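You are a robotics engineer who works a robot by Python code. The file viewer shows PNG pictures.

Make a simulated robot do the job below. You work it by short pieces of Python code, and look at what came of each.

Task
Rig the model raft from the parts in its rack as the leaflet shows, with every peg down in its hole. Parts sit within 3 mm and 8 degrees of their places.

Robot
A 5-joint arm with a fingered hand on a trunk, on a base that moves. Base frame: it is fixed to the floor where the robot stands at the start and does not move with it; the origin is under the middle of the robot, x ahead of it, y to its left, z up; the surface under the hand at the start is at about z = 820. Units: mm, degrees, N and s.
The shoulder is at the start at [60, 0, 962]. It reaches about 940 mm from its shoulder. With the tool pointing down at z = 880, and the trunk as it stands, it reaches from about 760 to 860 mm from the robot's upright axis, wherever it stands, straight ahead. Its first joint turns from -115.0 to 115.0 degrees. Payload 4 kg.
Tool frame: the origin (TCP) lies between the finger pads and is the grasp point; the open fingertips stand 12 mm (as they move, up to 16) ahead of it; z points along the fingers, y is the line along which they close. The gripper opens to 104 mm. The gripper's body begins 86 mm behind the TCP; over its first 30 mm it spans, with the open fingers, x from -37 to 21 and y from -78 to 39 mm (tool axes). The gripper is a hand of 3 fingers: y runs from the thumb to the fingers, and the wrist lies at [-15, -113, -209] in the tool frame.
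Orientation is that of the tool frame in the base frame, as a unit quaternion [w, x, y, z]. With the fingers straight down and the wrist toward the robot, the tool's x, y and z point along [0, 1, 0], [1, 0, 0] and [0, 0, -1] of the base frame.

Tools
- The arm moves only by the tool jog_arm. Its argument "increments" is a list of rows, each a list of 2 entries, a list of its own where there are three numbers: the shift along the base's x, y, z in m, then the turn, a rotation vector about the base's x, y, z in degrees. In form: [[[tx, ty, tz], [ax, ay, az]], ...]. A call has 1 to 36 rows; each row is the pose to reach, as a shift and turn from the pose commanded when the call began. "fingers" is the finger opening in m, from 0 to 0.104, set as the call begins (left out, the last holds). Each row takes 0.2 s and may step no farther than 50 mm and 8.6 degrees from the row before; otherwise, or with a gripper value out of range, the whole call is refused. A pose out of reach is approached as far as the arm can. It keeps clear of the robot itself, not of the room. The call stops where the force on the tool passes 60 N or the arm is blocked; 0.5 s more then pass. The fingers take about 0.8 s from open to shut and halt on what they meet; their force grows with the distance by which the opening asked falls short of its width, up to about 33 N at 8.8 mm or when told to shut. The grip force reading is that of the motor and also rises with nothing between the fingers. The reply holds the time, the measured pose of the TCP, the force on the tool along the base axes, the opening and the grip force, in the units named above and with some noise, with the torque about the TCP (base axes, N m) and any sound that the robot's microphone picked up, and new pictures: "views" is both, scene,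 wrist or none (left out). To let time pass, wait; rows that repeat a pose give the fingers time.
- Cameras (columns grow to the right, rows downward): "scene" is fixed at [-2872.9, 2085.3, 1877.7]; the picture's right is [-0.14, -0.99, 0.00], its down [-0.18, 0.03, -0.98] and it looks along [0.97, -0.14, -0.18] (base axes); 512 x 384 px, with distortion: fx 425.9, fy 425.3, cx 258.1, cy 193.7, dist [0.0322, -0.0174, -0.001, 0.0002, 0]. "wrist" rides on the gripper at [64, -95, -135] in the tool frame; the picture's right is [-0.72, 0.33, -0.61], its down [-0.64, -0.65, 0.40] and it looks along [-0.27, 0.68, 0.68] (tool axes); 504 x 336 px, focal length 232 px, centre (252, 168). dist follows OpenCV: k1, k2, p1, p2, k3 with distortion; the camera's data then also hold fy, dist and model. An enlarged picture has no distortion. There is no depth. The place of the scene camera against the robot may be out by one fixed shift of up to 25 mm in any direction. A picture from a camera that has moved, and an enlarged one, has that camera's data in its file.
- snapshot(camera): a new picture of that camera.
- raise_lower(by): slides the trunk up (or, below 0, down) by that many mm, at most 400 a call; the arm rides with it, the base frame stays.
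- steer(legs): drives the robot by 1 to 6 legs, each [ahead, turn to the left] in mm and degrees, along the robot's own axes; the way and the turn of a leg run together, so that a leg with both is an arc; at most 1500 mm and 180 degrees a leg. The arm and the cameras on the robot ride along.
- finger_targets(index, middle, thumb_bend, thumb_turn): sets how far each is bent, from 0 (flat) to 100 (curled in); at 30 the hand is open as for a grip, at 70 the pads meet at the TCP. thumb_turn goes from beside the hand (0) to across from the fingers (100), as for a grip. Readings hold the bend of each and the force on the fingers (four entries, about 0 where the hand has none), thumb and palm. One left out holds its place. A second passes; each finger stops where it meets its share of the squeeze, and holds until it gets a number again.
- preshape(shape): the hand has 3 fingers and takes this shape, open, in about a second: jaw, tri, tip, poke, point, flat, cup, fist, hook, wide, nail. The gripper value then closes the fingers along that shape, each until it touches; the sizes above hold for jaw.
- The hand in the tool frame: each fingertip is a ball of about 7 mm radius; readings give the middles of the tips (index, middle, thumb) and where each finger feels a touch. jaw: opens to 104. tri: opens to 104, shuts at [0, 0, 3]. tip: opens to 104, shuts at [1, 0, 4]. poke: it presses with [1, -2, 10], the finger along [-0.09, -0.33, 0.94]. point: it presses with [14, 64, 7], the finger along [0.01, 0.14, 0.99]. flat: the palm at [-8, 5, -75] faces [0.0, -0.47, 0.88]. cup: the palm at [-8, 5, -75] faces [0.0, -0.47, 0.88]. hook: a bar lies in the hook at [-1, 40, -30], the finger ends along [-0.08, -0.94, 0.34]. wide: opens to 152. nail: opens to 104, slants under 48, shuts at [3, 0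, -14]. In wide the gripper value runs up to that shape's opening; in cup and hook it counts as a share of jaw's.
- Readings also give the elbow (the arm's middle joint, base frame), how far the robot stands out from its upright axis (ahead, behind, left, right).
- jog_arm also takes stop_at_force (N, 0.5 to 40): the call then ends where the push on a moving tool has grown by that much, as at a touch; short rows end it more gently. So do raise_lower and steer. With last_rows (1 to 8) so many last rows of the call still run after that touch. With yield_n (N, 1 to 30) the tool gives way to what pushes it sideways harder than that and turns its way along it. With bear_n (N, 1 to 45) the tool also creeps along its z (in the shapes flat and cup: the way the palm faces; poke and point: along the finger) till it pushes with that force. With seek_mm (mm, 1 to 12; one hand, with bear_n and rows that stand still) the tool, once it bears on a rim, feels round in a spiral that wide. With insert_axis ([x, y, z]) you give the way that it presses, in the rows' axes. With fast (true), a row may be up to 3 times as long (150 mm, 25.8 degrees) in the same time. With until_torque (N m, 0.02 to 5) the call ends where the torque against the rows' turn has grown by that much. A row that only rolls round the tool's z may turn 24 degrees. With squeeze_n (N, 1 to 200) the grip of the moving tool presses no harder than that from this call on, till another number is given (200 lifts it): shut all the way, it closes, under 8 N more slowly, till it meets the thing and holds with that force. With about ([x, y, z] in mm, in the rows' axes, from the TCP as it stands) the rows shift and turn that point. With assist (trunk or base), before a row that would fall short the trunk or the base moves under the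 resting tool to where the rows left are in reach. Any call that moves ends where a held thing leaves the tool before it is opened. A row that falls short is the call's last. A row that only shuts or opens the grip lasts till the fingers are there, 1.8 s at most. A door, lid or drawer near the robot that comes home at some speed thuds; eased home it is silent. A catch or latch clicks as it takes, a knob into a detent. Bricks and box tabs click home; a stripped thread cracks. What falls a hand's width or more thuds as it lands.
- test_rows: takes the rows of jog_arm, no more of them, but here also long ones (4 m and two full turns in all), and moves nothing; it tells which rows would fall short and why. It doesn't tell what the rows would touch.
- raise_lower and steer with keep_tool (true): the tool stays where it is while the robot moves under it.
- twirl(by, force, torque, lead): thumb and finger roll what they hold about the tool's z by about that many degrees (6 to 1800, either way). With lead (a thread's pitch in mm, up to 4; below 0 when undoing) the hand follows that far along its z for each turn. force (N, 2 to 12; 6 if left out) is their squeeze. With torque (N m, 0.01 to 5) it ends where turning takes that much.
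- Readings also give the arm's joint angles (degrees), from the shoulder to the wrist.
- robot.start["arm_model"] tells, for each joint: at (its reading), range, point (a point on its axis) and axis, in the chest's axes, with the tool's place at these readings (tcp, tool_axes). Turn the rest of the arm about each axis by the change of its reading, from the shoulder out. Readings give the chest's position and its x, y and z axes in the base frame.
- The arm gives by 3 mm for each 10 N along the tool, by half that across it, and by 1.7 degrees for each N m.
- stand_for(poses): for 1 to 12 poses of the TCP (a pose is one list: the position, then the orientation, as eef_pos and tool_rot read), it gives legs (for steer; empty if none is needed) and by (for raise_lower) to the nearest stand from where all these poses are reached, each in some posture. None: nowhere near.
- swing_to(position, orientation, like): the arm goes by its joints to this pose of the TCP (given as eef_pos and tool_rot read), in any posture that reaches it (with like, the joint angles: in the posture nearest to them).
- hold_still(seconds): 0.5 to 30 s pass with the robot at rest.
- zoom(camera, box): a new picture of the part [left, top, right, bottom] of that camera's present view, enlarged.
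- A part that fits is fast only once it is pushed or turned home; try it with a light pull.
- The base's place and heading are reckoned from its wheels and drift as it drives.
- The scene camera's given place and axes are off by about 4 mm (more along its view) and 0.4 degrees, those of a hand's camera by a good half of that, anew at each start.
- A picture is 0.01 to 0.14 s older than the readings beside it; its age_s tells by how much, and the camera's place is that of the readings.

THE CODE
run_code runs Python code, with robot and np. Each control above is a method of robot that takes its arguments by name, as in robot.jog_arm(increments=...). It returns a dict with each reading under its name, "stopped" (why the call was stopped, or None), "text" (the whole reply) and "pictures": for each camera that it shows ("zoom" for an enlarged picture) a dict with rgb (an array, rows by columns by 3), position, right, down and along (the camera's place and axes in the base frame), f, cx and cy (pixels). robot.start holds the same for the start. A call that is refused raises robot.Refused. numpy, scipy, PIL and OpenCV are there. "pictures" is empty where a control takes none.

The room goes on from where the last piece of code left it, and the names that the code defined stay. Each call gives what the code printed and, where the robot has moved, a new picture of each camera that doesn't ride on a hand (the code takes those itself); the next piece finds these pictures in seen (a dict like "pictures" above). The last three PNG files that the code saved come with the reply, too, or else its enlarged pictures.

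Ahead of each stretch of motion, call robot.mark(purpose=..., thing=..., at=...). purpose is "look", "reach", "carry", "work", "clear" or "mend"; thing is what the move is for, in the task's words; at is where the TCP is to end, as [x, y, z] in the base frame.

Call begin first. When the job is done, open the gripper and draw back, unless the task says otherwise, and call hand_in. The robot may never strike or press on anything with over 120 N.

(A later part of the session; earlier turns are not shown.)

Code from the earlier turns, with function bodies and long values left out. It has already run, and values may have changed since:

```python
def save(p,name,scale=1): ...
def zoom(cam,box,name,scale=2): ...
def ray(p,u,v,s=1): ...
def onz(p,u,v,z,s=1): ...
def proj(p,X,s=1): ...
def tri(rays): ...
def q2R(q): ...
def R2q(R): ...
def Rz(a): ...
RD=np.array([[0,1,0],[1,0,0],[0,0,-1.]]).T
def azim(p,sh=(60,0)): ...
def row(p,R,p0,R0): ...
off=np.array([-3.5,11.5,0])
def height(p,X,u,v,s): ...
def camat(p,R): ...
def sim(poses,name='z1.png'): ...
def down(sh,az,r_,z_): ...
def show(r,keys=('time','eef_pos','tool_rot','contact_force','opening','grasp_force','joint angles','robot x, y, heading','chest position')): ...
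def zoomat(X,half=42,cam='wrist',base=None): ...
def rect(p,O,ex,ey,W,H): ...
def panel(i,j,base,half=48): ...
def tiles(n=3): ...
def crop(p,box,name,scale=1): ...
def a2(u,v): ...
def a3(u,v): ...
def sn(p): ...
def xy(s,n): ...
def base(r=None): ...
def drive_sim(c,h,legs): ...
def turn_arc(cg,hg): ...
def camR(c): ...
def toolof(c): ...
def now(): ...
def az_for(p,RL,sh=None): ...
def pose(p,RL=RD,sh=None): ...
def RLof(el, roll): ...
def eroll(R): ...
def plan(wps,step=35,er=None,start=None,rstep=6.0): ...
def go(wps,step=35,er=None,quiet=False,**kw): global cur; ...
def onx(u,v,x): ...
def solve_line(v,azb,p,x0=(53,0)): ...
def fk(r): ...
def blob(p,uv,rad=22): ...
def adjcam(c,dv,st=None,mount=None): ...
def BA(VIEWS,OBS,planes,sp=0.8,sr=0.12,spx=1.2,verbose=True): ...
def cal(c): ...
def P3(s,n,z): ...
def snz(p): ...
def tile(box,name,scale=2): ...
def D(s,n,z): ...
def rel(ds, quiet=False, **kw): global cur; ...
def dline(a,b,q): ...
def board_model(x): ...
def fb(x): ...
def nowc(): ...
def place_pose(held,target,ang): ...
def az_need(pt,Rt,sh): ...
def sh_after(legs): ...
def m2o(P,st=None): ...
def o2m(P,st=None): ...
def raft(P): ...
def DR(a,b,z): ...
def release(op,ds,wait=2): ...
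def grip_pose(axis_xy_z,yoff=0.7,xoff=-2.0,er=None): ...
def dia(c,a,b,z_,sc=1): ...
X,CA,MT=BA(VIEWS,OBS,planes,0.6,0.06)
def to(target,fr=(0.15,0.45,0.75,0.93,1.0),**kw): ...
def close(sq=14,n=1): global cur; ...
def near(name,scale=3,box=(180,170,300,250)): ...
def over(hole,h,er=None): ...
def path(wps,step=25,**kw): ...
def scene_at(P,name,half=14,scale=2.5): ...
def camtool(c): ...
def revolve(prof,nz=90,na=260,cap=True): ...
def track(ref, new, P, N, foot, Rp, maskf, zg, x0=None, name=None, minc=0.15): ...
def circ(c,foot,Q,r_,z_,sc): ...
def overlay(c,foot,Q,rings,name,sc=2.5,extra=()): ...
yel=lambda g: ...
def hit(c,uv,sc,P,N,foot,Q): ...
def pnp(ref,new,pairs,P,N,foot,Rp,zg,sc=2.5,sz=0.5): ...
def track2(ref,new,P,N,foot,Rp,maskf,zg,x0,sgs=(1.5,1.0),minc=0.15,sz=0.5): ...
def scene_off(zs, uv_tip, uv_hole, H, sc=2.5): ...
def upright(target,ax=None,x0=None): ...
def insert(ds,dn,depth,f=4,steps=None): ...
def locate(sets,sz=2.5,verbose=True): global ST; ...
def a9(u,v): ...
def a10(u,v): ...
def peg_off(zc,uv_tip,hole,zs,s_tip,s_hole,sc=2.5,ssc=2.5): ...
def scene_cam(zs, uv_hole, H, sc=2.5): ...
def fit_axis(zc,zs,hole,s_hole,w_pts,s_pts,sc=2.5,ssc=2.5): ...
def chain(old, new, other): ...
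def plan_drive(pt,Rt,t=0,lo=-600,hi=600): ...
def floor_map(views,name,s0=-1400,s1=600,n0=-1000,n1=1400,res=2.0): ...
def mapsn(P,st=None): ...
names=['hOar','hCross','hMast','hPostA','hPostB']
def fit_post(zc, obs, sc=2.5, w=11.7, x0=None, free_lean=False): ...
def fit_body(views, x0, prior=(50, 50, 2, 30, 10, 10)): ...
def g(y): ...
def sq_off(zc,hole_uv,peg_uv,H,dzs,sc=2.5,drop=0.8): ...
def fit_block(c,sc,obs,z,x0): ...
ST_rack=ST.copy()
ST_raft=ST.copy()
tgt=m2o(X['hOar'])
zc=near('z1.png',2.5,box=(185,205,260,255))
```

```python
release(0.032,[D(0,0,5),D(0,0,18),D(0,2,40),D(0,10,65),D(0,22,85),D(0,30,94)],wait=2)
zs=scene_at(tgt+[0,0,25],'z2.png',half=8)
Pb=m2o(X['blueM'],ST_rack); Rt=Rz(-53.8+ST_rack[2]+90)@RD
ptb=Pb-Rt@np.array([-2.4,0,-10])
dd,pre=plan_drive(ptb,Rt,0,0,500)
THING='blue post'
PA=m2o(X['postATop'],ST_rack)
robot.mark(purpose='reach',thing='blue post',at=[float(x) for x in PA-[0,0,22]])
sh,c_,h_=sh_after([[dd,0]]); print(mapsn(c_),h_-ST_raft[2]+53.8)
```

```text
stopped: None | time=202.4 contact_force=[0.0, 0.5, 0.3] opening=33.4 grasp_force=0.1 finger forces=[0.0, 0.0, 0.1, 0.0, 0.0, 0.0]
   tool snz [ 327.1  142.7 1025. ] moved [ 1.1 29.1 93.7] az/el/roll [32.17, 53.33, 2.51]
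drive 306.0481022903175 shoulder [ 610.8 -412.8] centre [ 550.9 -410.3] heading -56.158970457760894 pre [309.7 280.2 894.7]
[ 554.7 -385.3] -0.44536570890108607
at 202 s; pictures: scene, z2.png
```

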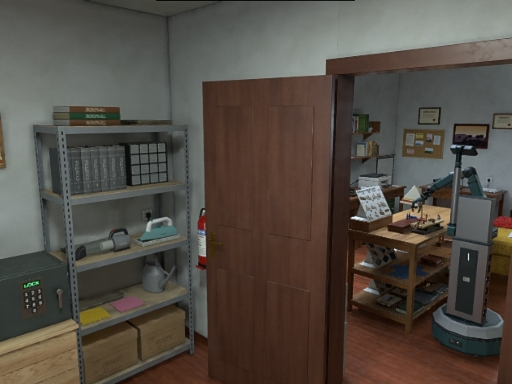

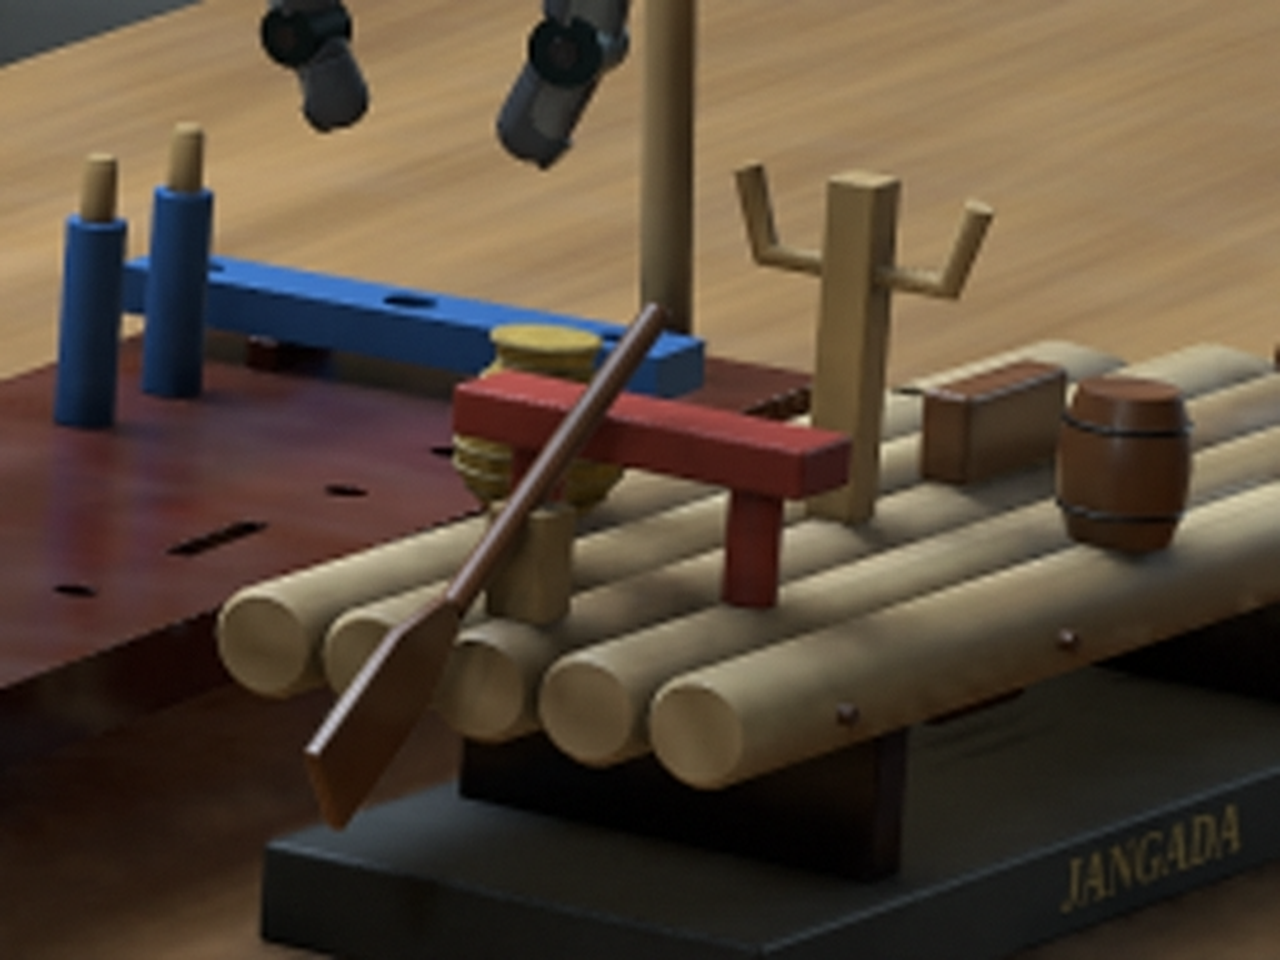

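```python
c,h,_=base()
hovA=PA+[0,0,45]
pre=np.r_[c[:2],0]+(hovA-np.r_[c_,0]); print(snz(pre))
p,R=now(); ER=(52,0)
go([p*0.5+pre*0.5+[0,0,10],pre],step=38,er=ER)
cur=robot.steer(legs=[[dd,0]]); show(cur)
t=tiles(3); save(t,'w.png',1)
print({k:np.round(proj(cal(t),m2o(X[k],ST_rack))).tolist() for k in ['rOar','rBasket','rBarrel','rBollard','postATop','postBTop','blueF','blueM','blueN','rs1']})
zs=scene_at(PA,'z2.png',half=8)
```

```text
[217.6 318.4 993.8]
stopped: None | time=204.5 eef_pos=[701.2, 333.0, 993.0] contact_force=[0.7, -0.4, 0.6] opening=33.4 grasp_force=0.0 finger forces=[0.0, 0.0, 0.0, 0.0, 0.0, 0.1]
   tool [701.4 331.3 993.8] err [0.9 0.9 0. ] az/el/roll [41.83, 52.01, -0.12] rows 8
stopped: None | time=206.8 eef_pos=[874.9, 72.4, 993.3] tool_rot=[0.003, 0.407, 0.913, 0.009] contact_force=[0.1, -0.5, -0.7] opening=33.4 grasp_force=0.0 joint angles=[-98.2, 45.2, 0.0, 67.9, 0.0, 28.8, 0.2] robot x, y, heading=[308.7, -374.2, -56.3] chest position=[313.0, -375.9, 1091.4]
{'rOar': [353.0, 543.0], 'rBasket': [-144.0, 522.0], 'rBarrel': [305.0, 884.0], 'rBollard': [460.0, 1006.0], 'postATop': [629.0, 667.0], 'postBTop': [734.0, 768.0], 'blueF': [775.0, 841.0], 'blueM': [712.0, 988.0], 'blueN': [622.0, 1195.0], 'rs1': [48.0, 656.0]}
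at 207 s; pictures: scene, w.png, z2.png
```

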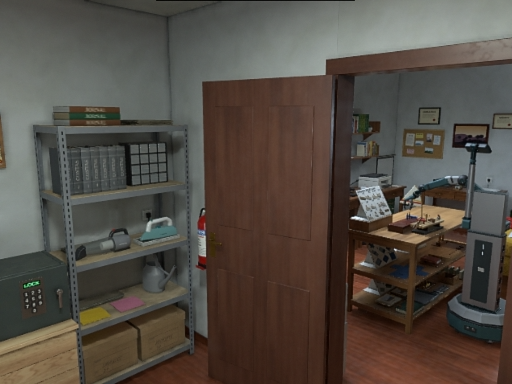

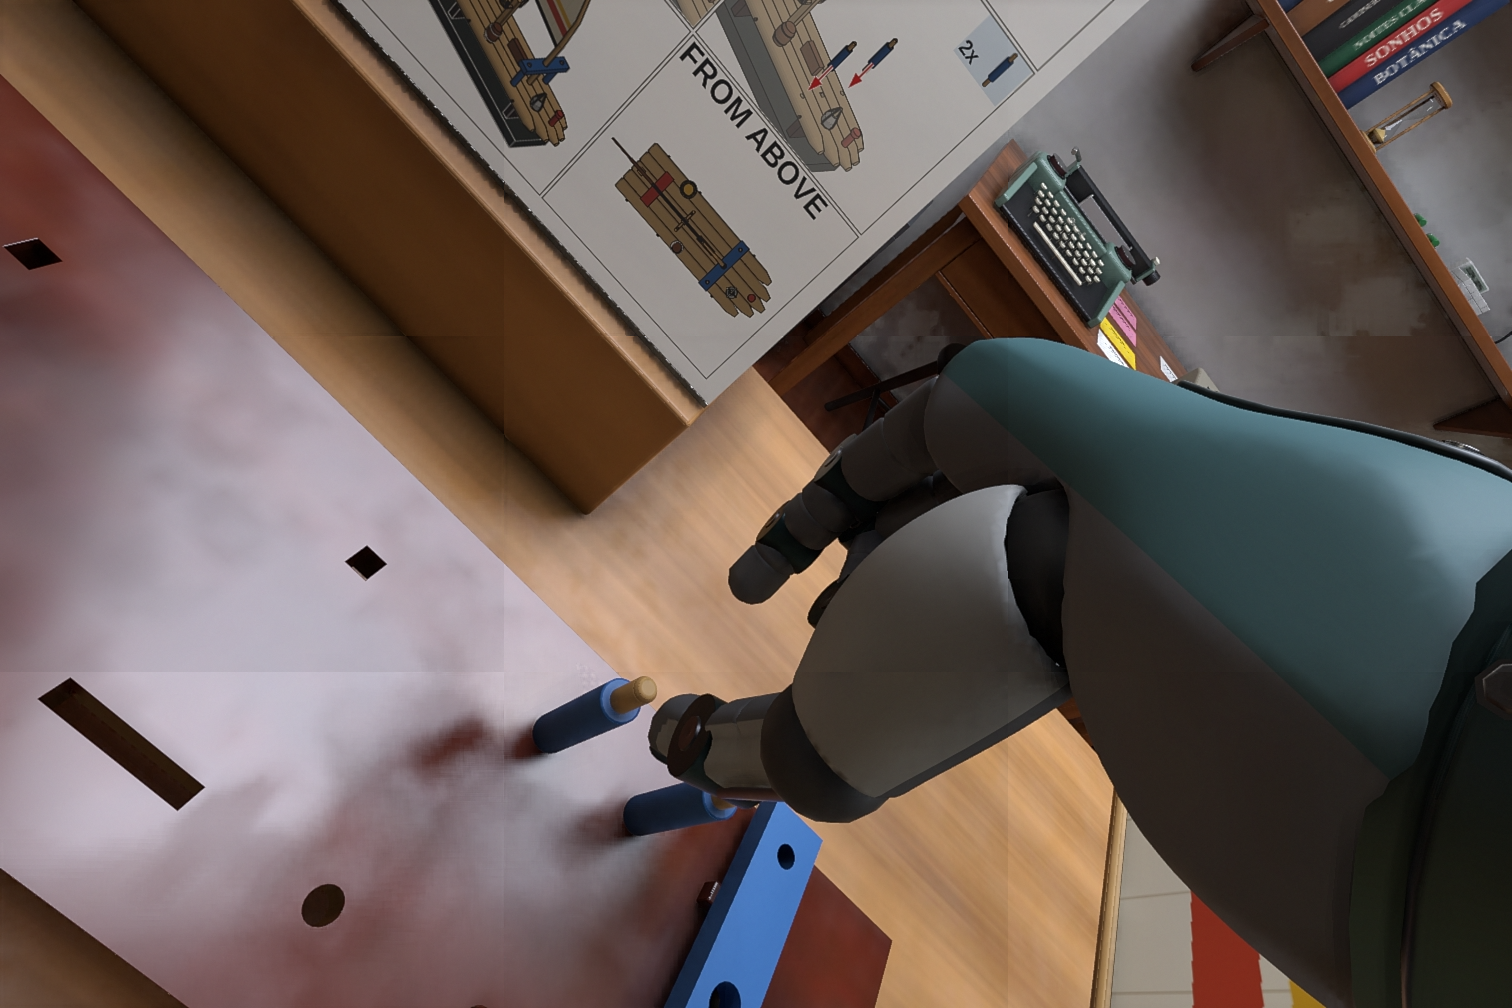

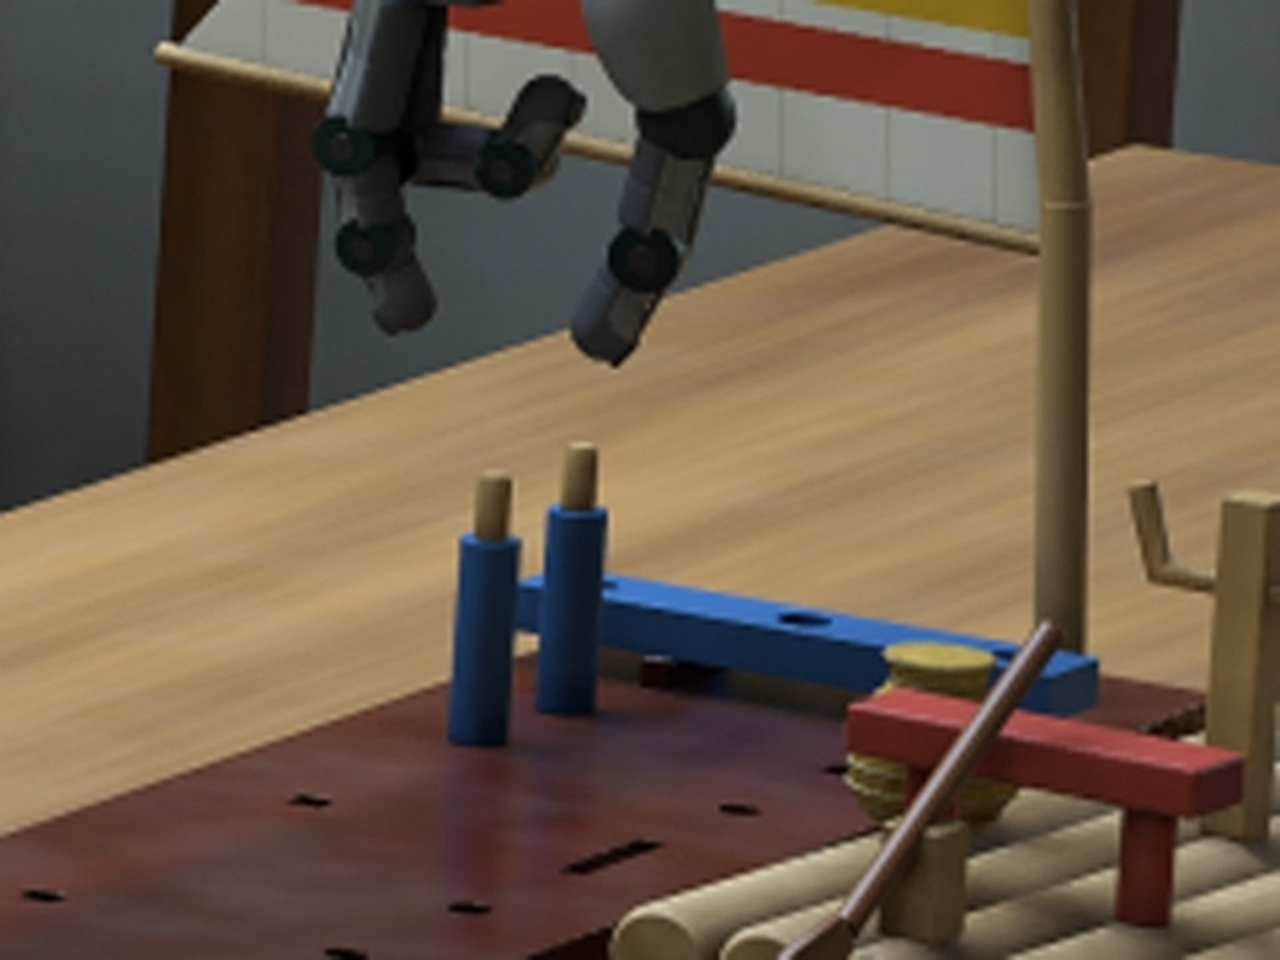

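```python
old=ST_rack.copy(); ST=ST_rack.copy()
X['rCross']=P3(293.1,335.7,887.2)
locate([(t,{'rOar':(366,562.5),'rCross':(33,253.5),'rBarrel':(323,905),'postATop':(645,688),'blueF':(786,856.5),'rs1':(71,678),'rs2':(205,787),'rs3':(178,810),'rs4':(38,699)},1)]); ST_rack=ST.copy(); ST_raft=chain(old,ST_rack,ST_raft)
zc=near('z1.png',2.5,box=(168,210,228,260))
print(np.round(proj(cal(zc),m2o(X['postATop']),2.5)))
```

```text
stand [-12.76, -31.9, -1.75, -2.72] {'rOar': [1.4, -2.3], 'rCross': [-0.2, 1.7], 'rBarrel': [-1.1, 0.1], 'postATop': [-0.2, -1.1], 'blueF': [0.5, 0.7], 'rs1': [-4.3, 0.9], 'rs2': [0.0, 0.1], 'rs3': [1.3, 0.0], 'rs4': [0.4, -0.8]}
[915. 321.]
at 207 s; pictures: z1.png
```

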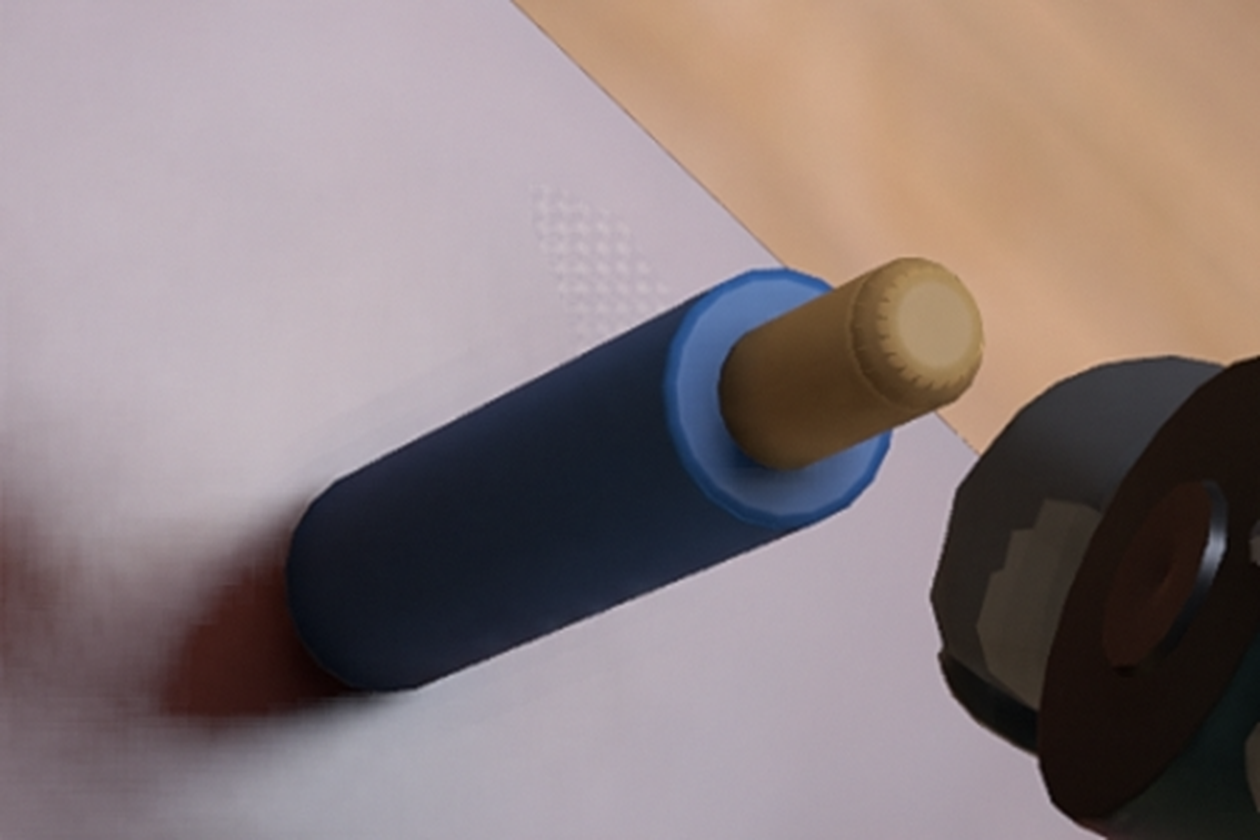

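```python
zf=887.2+ST[3]
for uv,hh in [((931,324),65),((780,398),49.5),((378,585),0)]: print(snz(onz(cal(zc),*uv,zf+hh,2.5)))
sh_=onz(cal(zc),780,398,zf+49.5,2.5); print('dia',np.linalg.norm(onz(cal(zc),768,268,zf+49,2.5)-onz(cal(zc),792,529,zf+49,2.5)))
p,R=now()
pt=grip_pose(np.r_[sh_[:2],zf+40],yoff=-0.9,xoff=0.4,er=ER); print(snz(pt),snz(p))
robot.mark(purpose='reach',thing='blue post',at=[float(x) for x in pt])
d=pt-p; rel([np.r_[d[:2]*min(1,f*2.5),d[2]*f] for f in (0.1,0.35,0.62,0.85,0.96,1.0)],fingers=0.026)
zc=near('z1.png',2.5,box=(180,170,285,240)); print(cur['fingertips'])
zs=scene_at(np.r_[sh_[:2],925],'z2.png',half=8)
```

```text
[531.3 304.4 949.5]
[531.3 304.  934. ]
[530.7 303.2 884.5]
dia 14.01167092780498
[531.6 304.9 928.2] [529.9 305.5 992.2]
stopped: None | time=208.3 contact_force=[-0.9, 0.4, 0.3] opening=26.2 grasp_force=0.0 finger forces=[0.0, 0.0, 0.0, 0.1, 0.1, 0.0]
   tool snz [531.6 304.7 930.1] moved [  1.7  -0.8 -62.1] az/el/roll [41.71, 51.8, -0.21]
[[0.5, 19.7, 3.5], [-9.8, -3.2, -46.8], [0.7, -21.4, 3.5]]
at 208 s; pictures: scene, z1.png, z2.png
```

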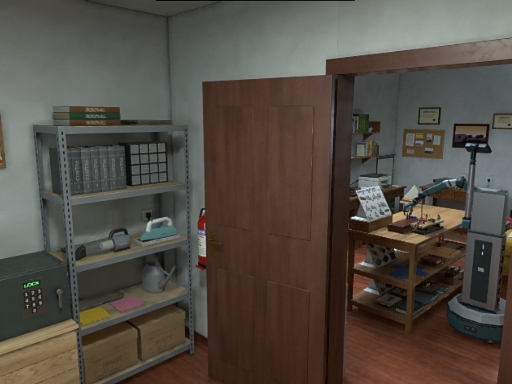

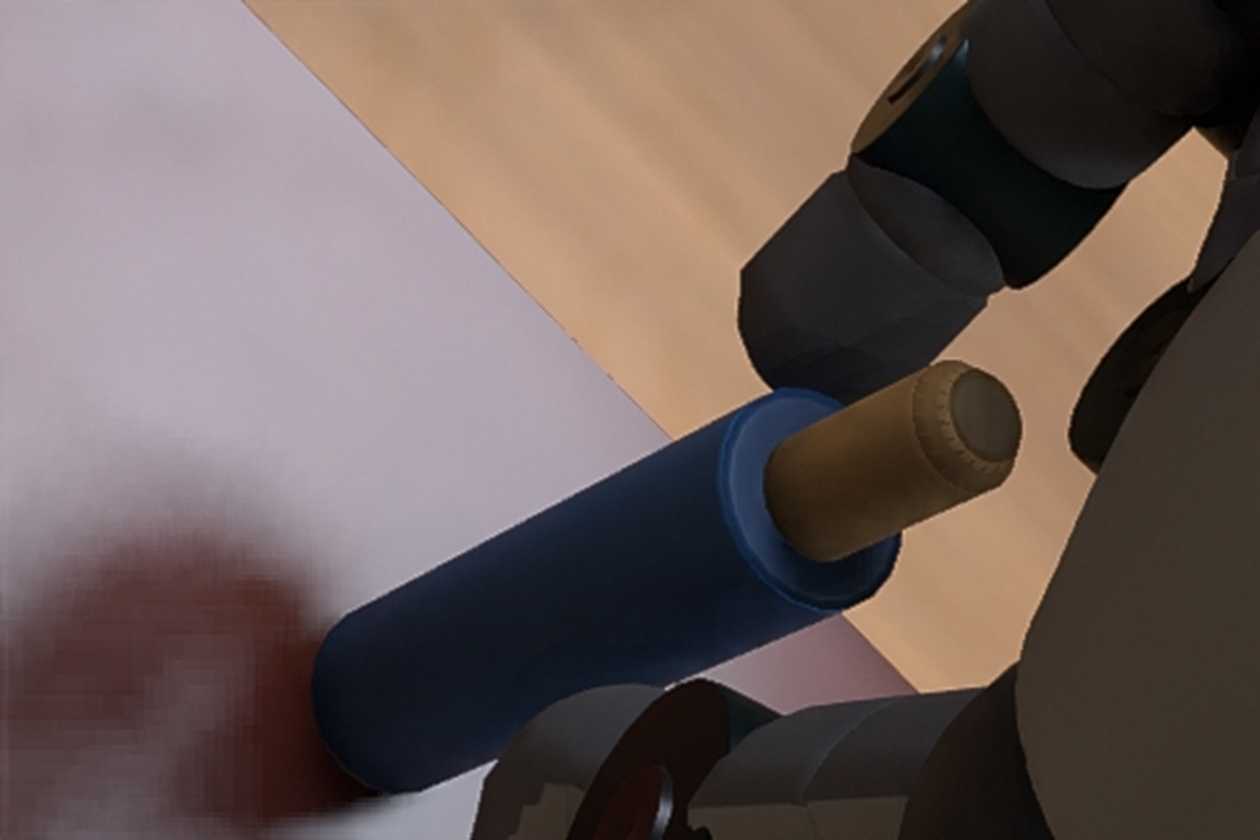

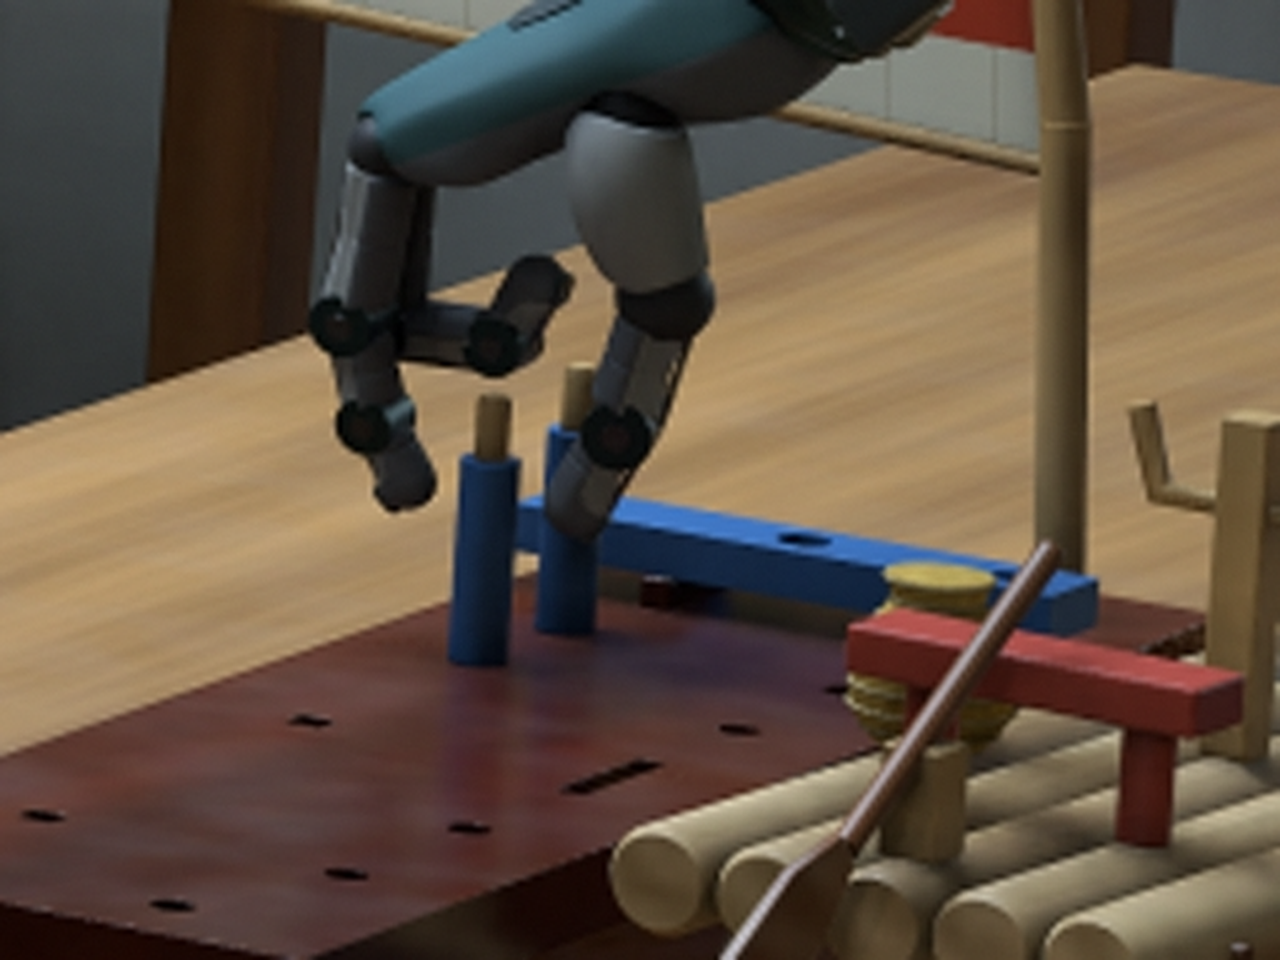

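```python
p,R=toolof(zc)
for dz in (5,6,7):
    q=[R.T@(onz(cal(zc),*uv,p[2]+dz+hh,2.5)-p) for uv,hh in [((982,416),15.5),((809,498),0),((388,702),-49.5)]]
    print(dz,[np.round(a,2).tolist() for a in q],'dia',np.linalg.norm(onz(cal(zc),786,388,p[2]+dz-.5,2.5)-onz(cal(zc),834,611,p[2]+dz-.5,2.5)))
```

```text
5 [[0.56, -0.25, -20.51], [1.0, -1.07, -5.03], [1.3, -2.57, 44.45]] dia 13.966389260711974
6 [[1.13, -1.1, -21.53], [1.49, -1.82, -6.04], [1.66, -3.1, 43.44]] dia 13.857295358442865
7 [[1.69, -1.96, -22.55], [1.99, -2.56, -7.06], [2.01, -3.63, 42.43]] dia 13.748201456173739
at 208 s; pictures: none, as the robot has not moved
```

```python
rel([R@np.array([0.4,0,0])]*4,fingers=0.0,squeeze_n=7)
zc=near('z1.png',2.5,box=(180,170,285,240)); print(cur['fingertips'])
```

```text
stopped: None | time=210.3 contact_force=[0.2, -0.5, -0.3] mean force=[-0.07, 0.15, -0.2] opening=11.2 grasp_force=7.9 finger forces=[5.7, 0.0, 0.1, 0.0, 5.7, 0.0]
   tool snz [530.7 304.9 928.9] moved [-0.9  0.2 -1.1] az/el/roll [41.8, 51.85, -0.12]
[[1.3, 11.2, 3.7], [-8.3, -3.7, -56.0], [0.3, -13.9, 2.4]]
at 210 s; pictures: scene, z1.png
```

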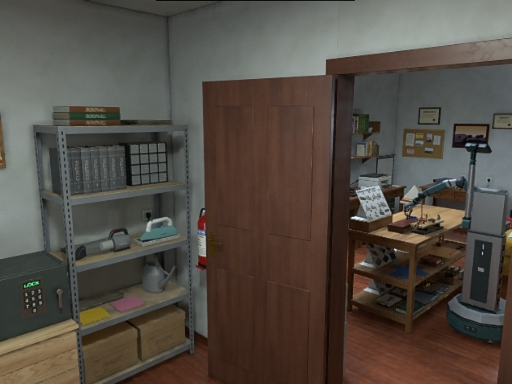

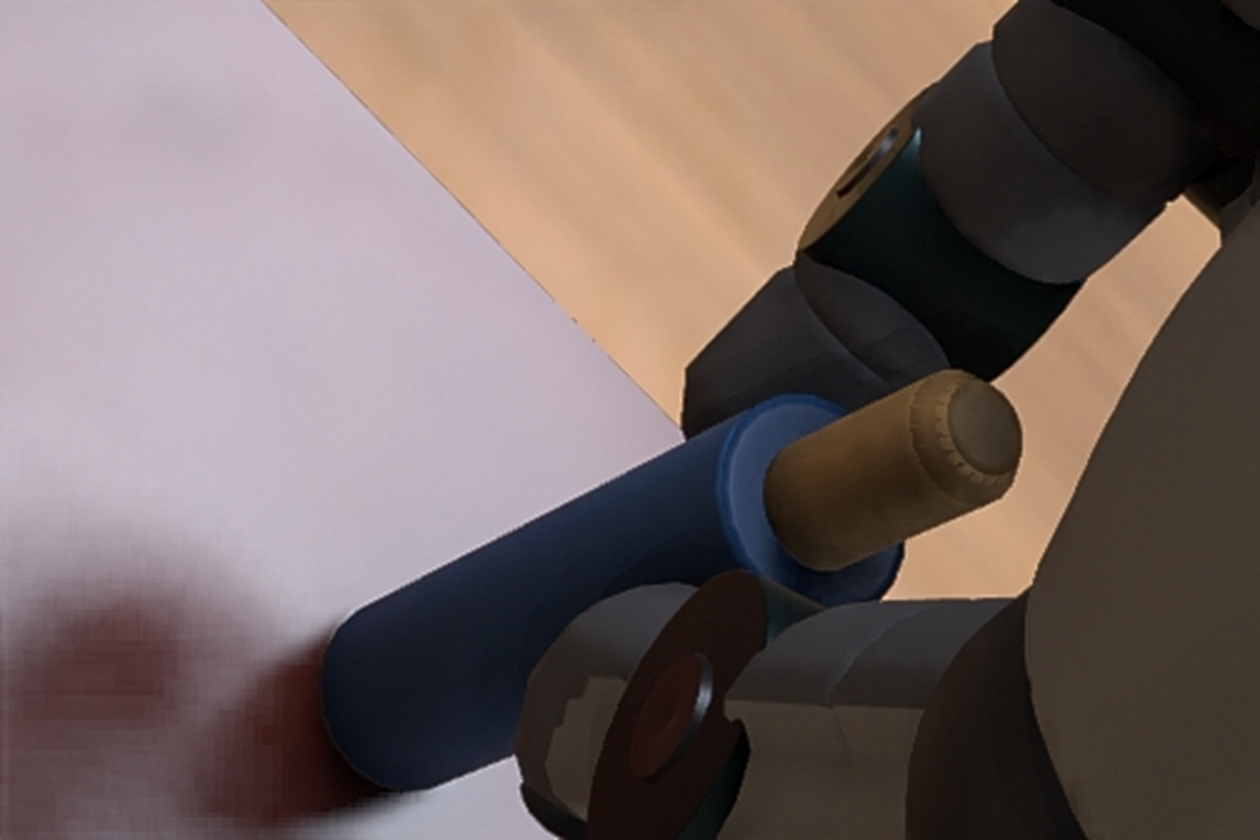

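```python
robot.mark(purpose='carry',thing='blue post',at=[float(x) for x in m2o(X['hPostA'],ST_raft)+[0,0,44]])
rel([D(0,0,1.5),D(0,0,5),D(0,0,9),D(0,0,12)],stop_at_force=4)
zc=near('z1.png',2.5,box=(180,170,285,240)); print(cur['fingertips'])
```

```text
stopped: None | time=211.6 contact_force=[0.4, 0.7, 0.2] opening=11.1 grasp_force=7.4 finger forces=[5.8, 0.0, 0.1, 0.1, 5.7, 0.1]
   tool snz [531.2 305.7 941.6] moved [ 0.5  0.7 12.7] az/el/roll [41.69, 51.81, -0.12]
[[1.3, 11.2, 3.7], [-8.7, -1.4, -59.2], [0.3, -13.9, 2.4]]
at 212 s; pictures: scene, z1.png
```

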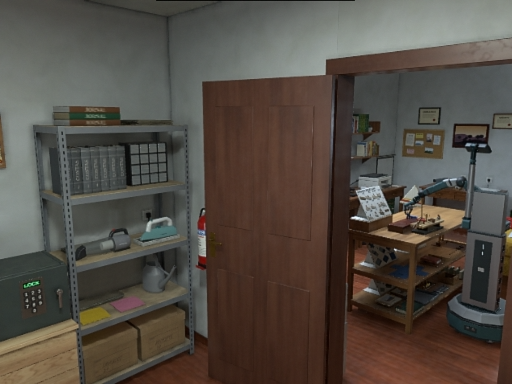

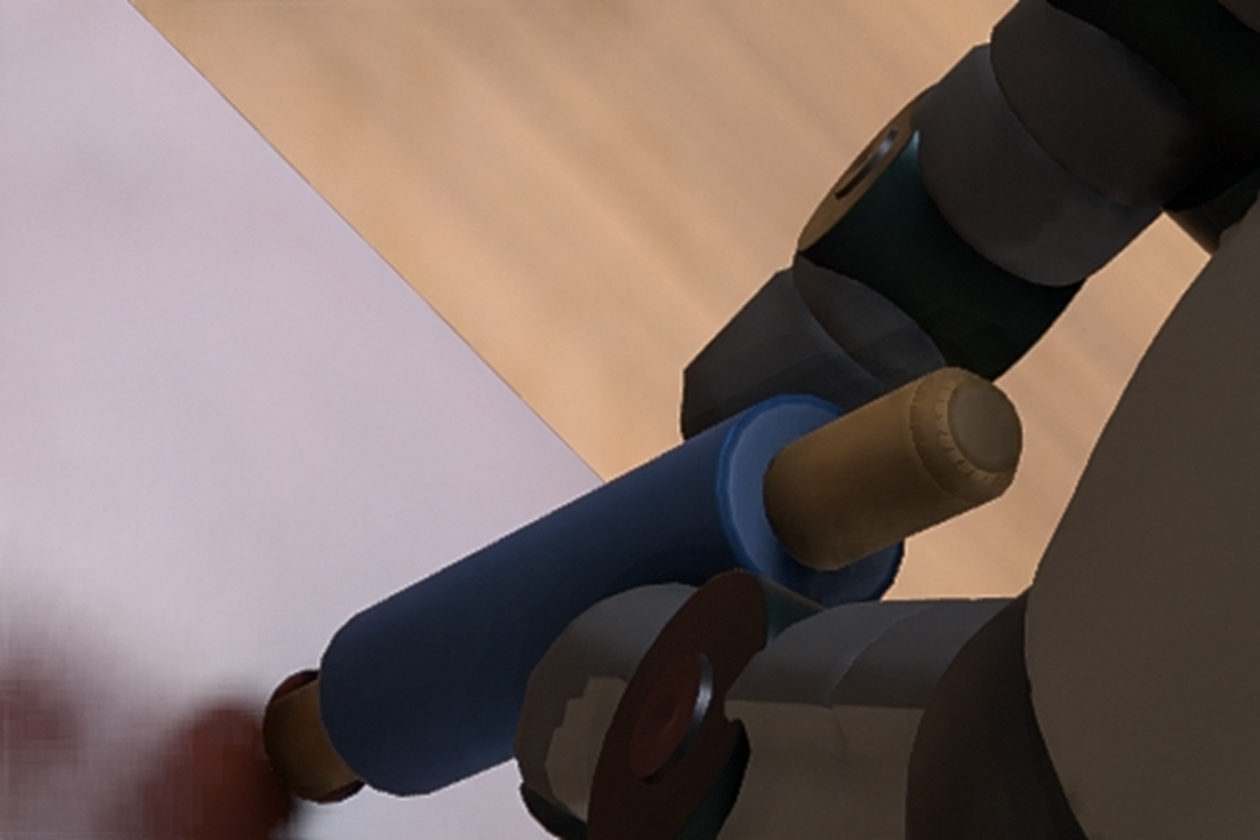

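```python
p,R=toolof(zc); ST=ST_raft.copy()
held=dict(p=np.array([1.0,-2.6,63.3]),ax=np.array([0,0.025,-1.0]))
tgt=m2o(X['hPostB']); pt,er=upright(tgt+[0,0,14]); print(snz(pt),er)
go([p+[0,0,20],p+D(3,-15,52),p*0.45+pt*0.55+[0,0,42],pt+[0,0,14],pt],step=30,er=er)
t=tiles(3); save(t,'w.png',1)
print({k:np.round(proj(cal(t),m2o(X[k],ST_raft))).tolist() for k in names})
zc=near('z1.png',2.5,box=(165,180,285,260)); zs=scene_at(tgt+[0,0,30],'z2.png',half=8)
```

```text
[594.1  33.8 984.6] (np.float64(51.56790519912062), np.float64(5.6953007034846875e-11))
stopped: None | time=215.3 eef_pos=[692.6, -140.5, 984.4] contact_force=[0.0, -0.1, 0.1] opening=11.1 grasp_force=7.5 finger forces=[5.6, 0.0, 0.0, 0.0, 5.6, 0.0]
   tool [ 692.1 -140.9  984.2] err [-1.   0.5 -0.3] az/el/roll [37.23, 51.52, 0.08] rows 16
{'hOar': [46.0, -2.0], 'hCross': [401.0, 344.0], 'hMast': [667.0, 603.0], 'hPostA': [726.0, 523.0], 'hPostB': [590.0, 711.0]}
at 215 s; pictures: scene, w.png, z1.png, z2.png
```

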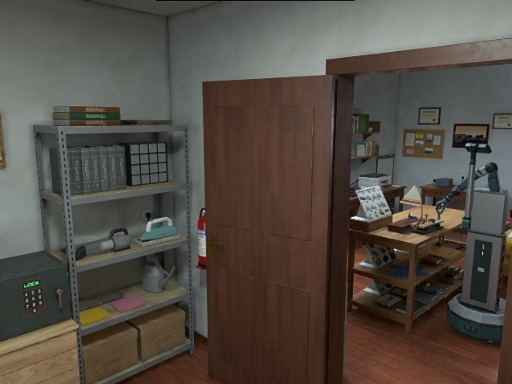

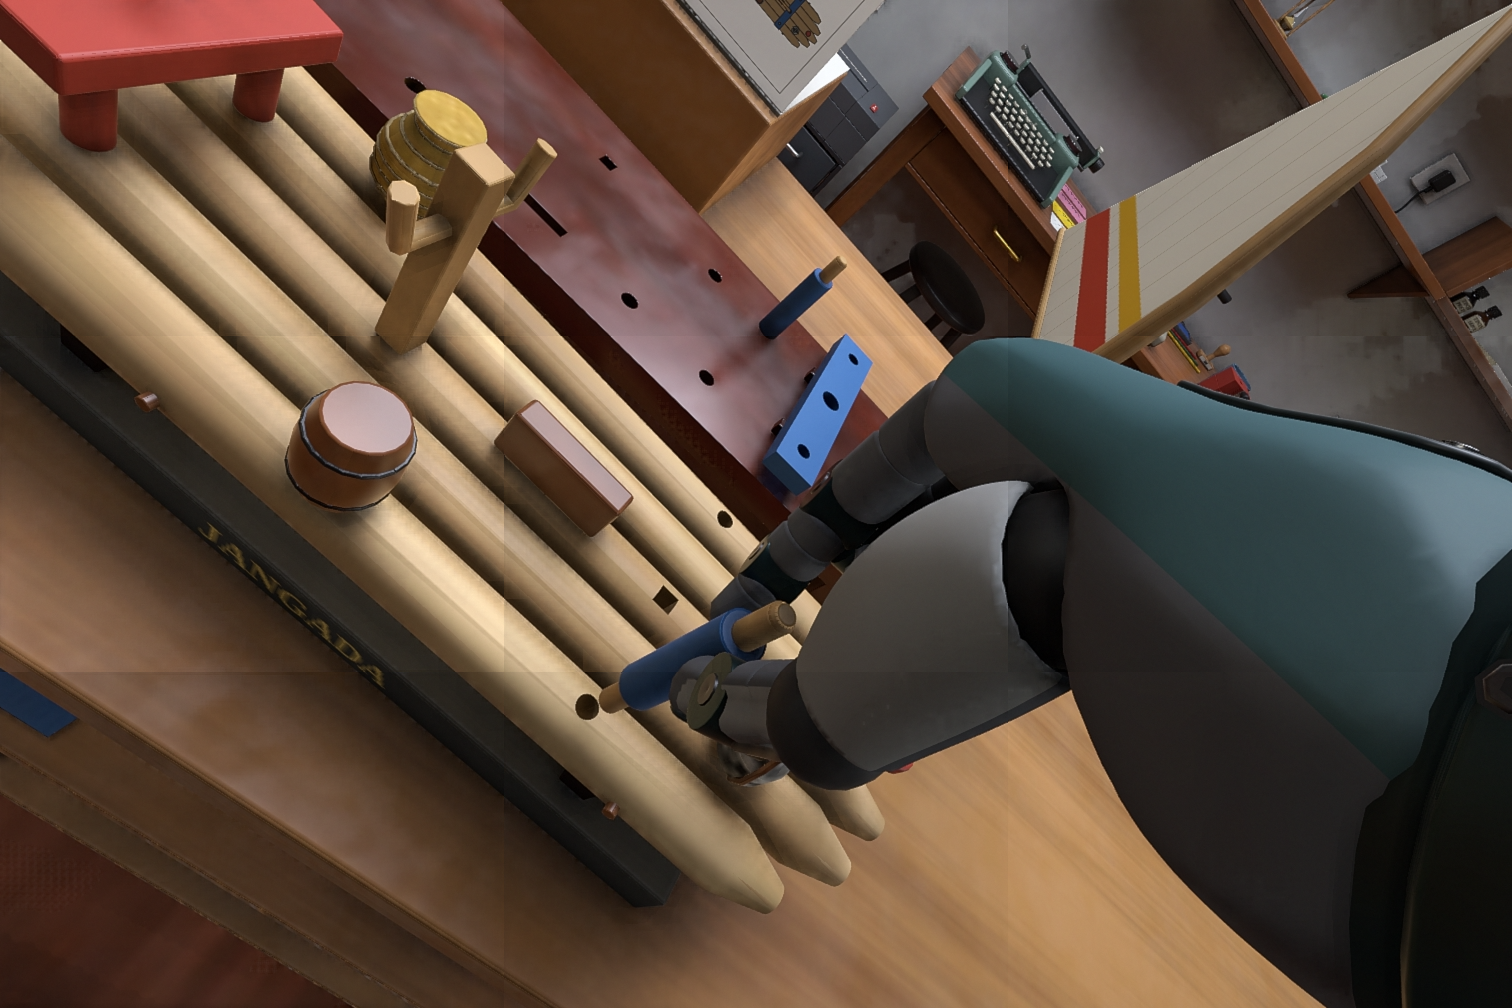

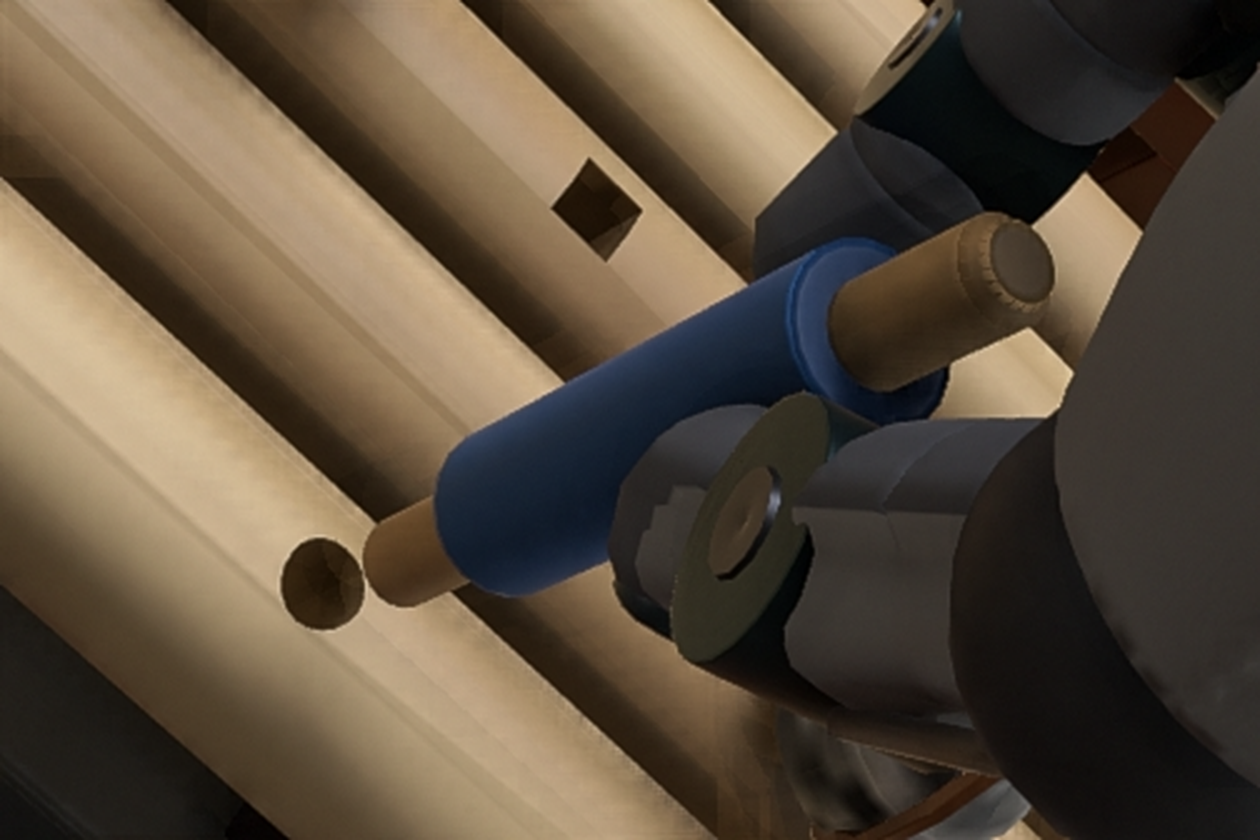

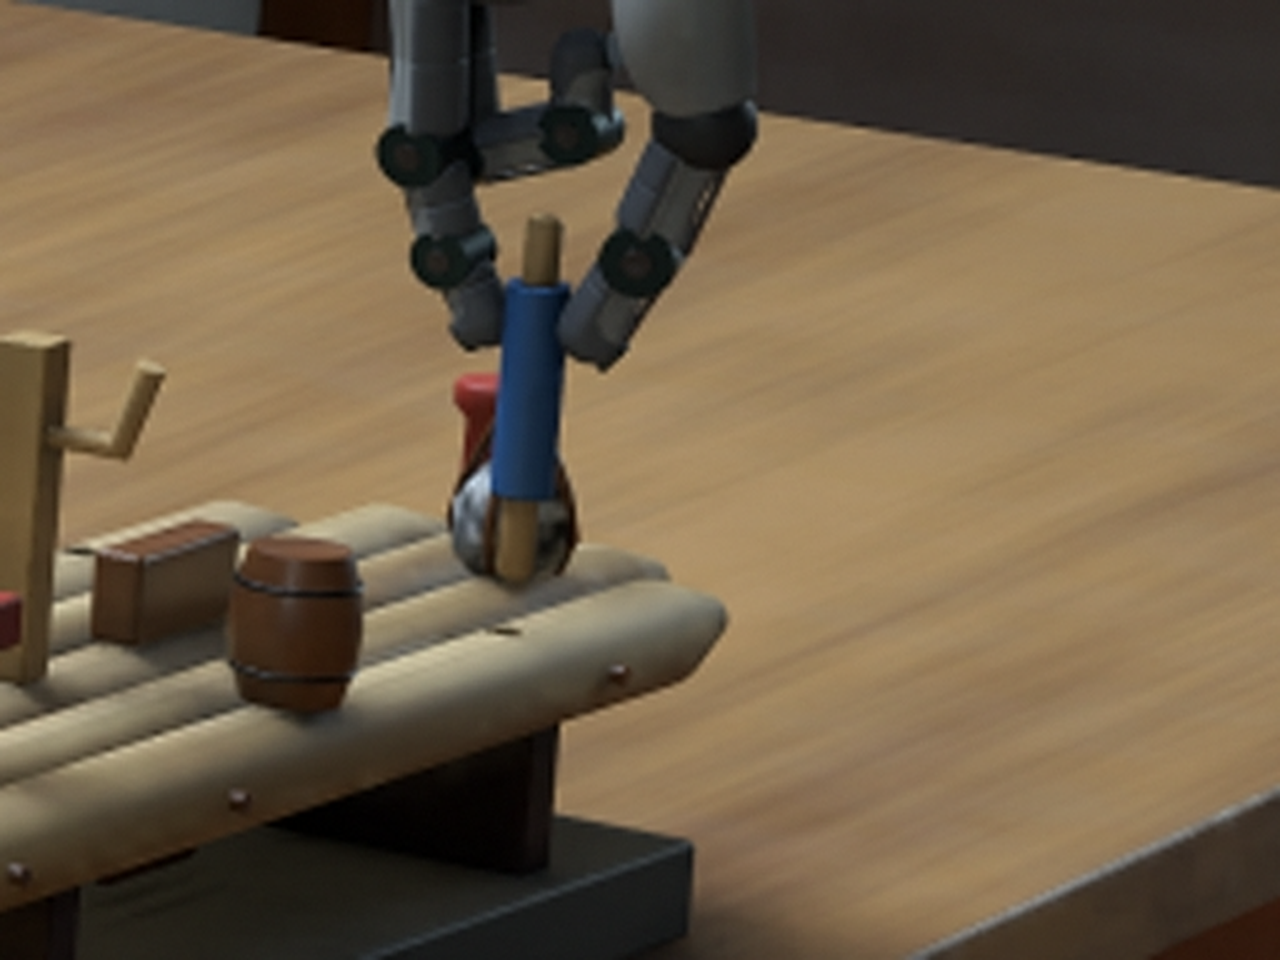

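```python
ST=ST_raft.copy(); locate([(t,{'hMast':(665.7,599),'hPostA':(725,519),'hPostB':(587,706.7)},1)],sz=1.0); ST_raft=ST.copy()
tgt=onz(cal(zc),322,584,m2o(X['hPostB'])[2]-0.4,2.5)+[0,0,0.4]; print(snz(tgt),snz(m2o(X['hPostB'])))
held=fit_axis(zc,zs,tgt,(506,631),[(1.3,(404,561)),(19.5,(502,513)),(69,(866,333)),(84.5,(1019,259))],[(0,(513,581)),(19.5,(522,496)),(69,(538,285)),(84.5,(545,216))])
print(held); pt,er=upright(tgt+[0,0,3]); print(snz(pt)-snz(now()[0]),er)
```

```text
stand [-7.26, -29.45, -2.16, -0.53] {'hMast': [-0.2, -0.2], 'hPostA': [0.5, -0.2], 'hPostB': [-0.1, 0.2]}
[591.   32.4 909.4] [591.   32.2 909.4]
tip-hole [ 1.2 -0.6 11.8] lean s,n [-0.2 -0.3] scale 1.032 res [-0.9  0.3  1.  -0.7  1.  -0.3 -1.   0.4  0.6 -0.  -0.2  0.5  0.4 -0.5 -0.1  0.3  0.3]
{'p': array([ 0.8, -3.1, 62.9]), 'ax': array([ 0.,  0., -1.])}
[-1.   0.9 -8.8] (np.float64(51.77786141686424), np.float64(0.4116185985207567))
at 215 s; pictures: none, as the robot has not moved
```

```python
rel([D(-0.8,0.4,-3),D(-1.2,0.6,-7),D(-1.2,0.6,-9.3),D(-1.2,0.6,-9.3)],stop_at_force=2.5)
zc=near('z1.png',2.5,box=(180,212,240,252)); zs=zoomat(np.array(tgt+[0,0,10])-off,5,'scene',base=seen['scene'])
crop(zs,(136,132,296,252),'z2.png',7.5)
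```

```text
stopped: None | time=216.2 contact_force=[-1.0, 0.7, -0.5] opening=11.1 grasp_force=7.0 finger forces=[5.6, 0.1, 0.0, 0.0, 5.6, 0.0]
   tool snz [592.4  33.7 976.2] moved [-0.7  0.4 -8. ] az/el/roll [37.4, 51.56, 0.16]
at 216 s; pictures: scene, z1.png, z2.png
```

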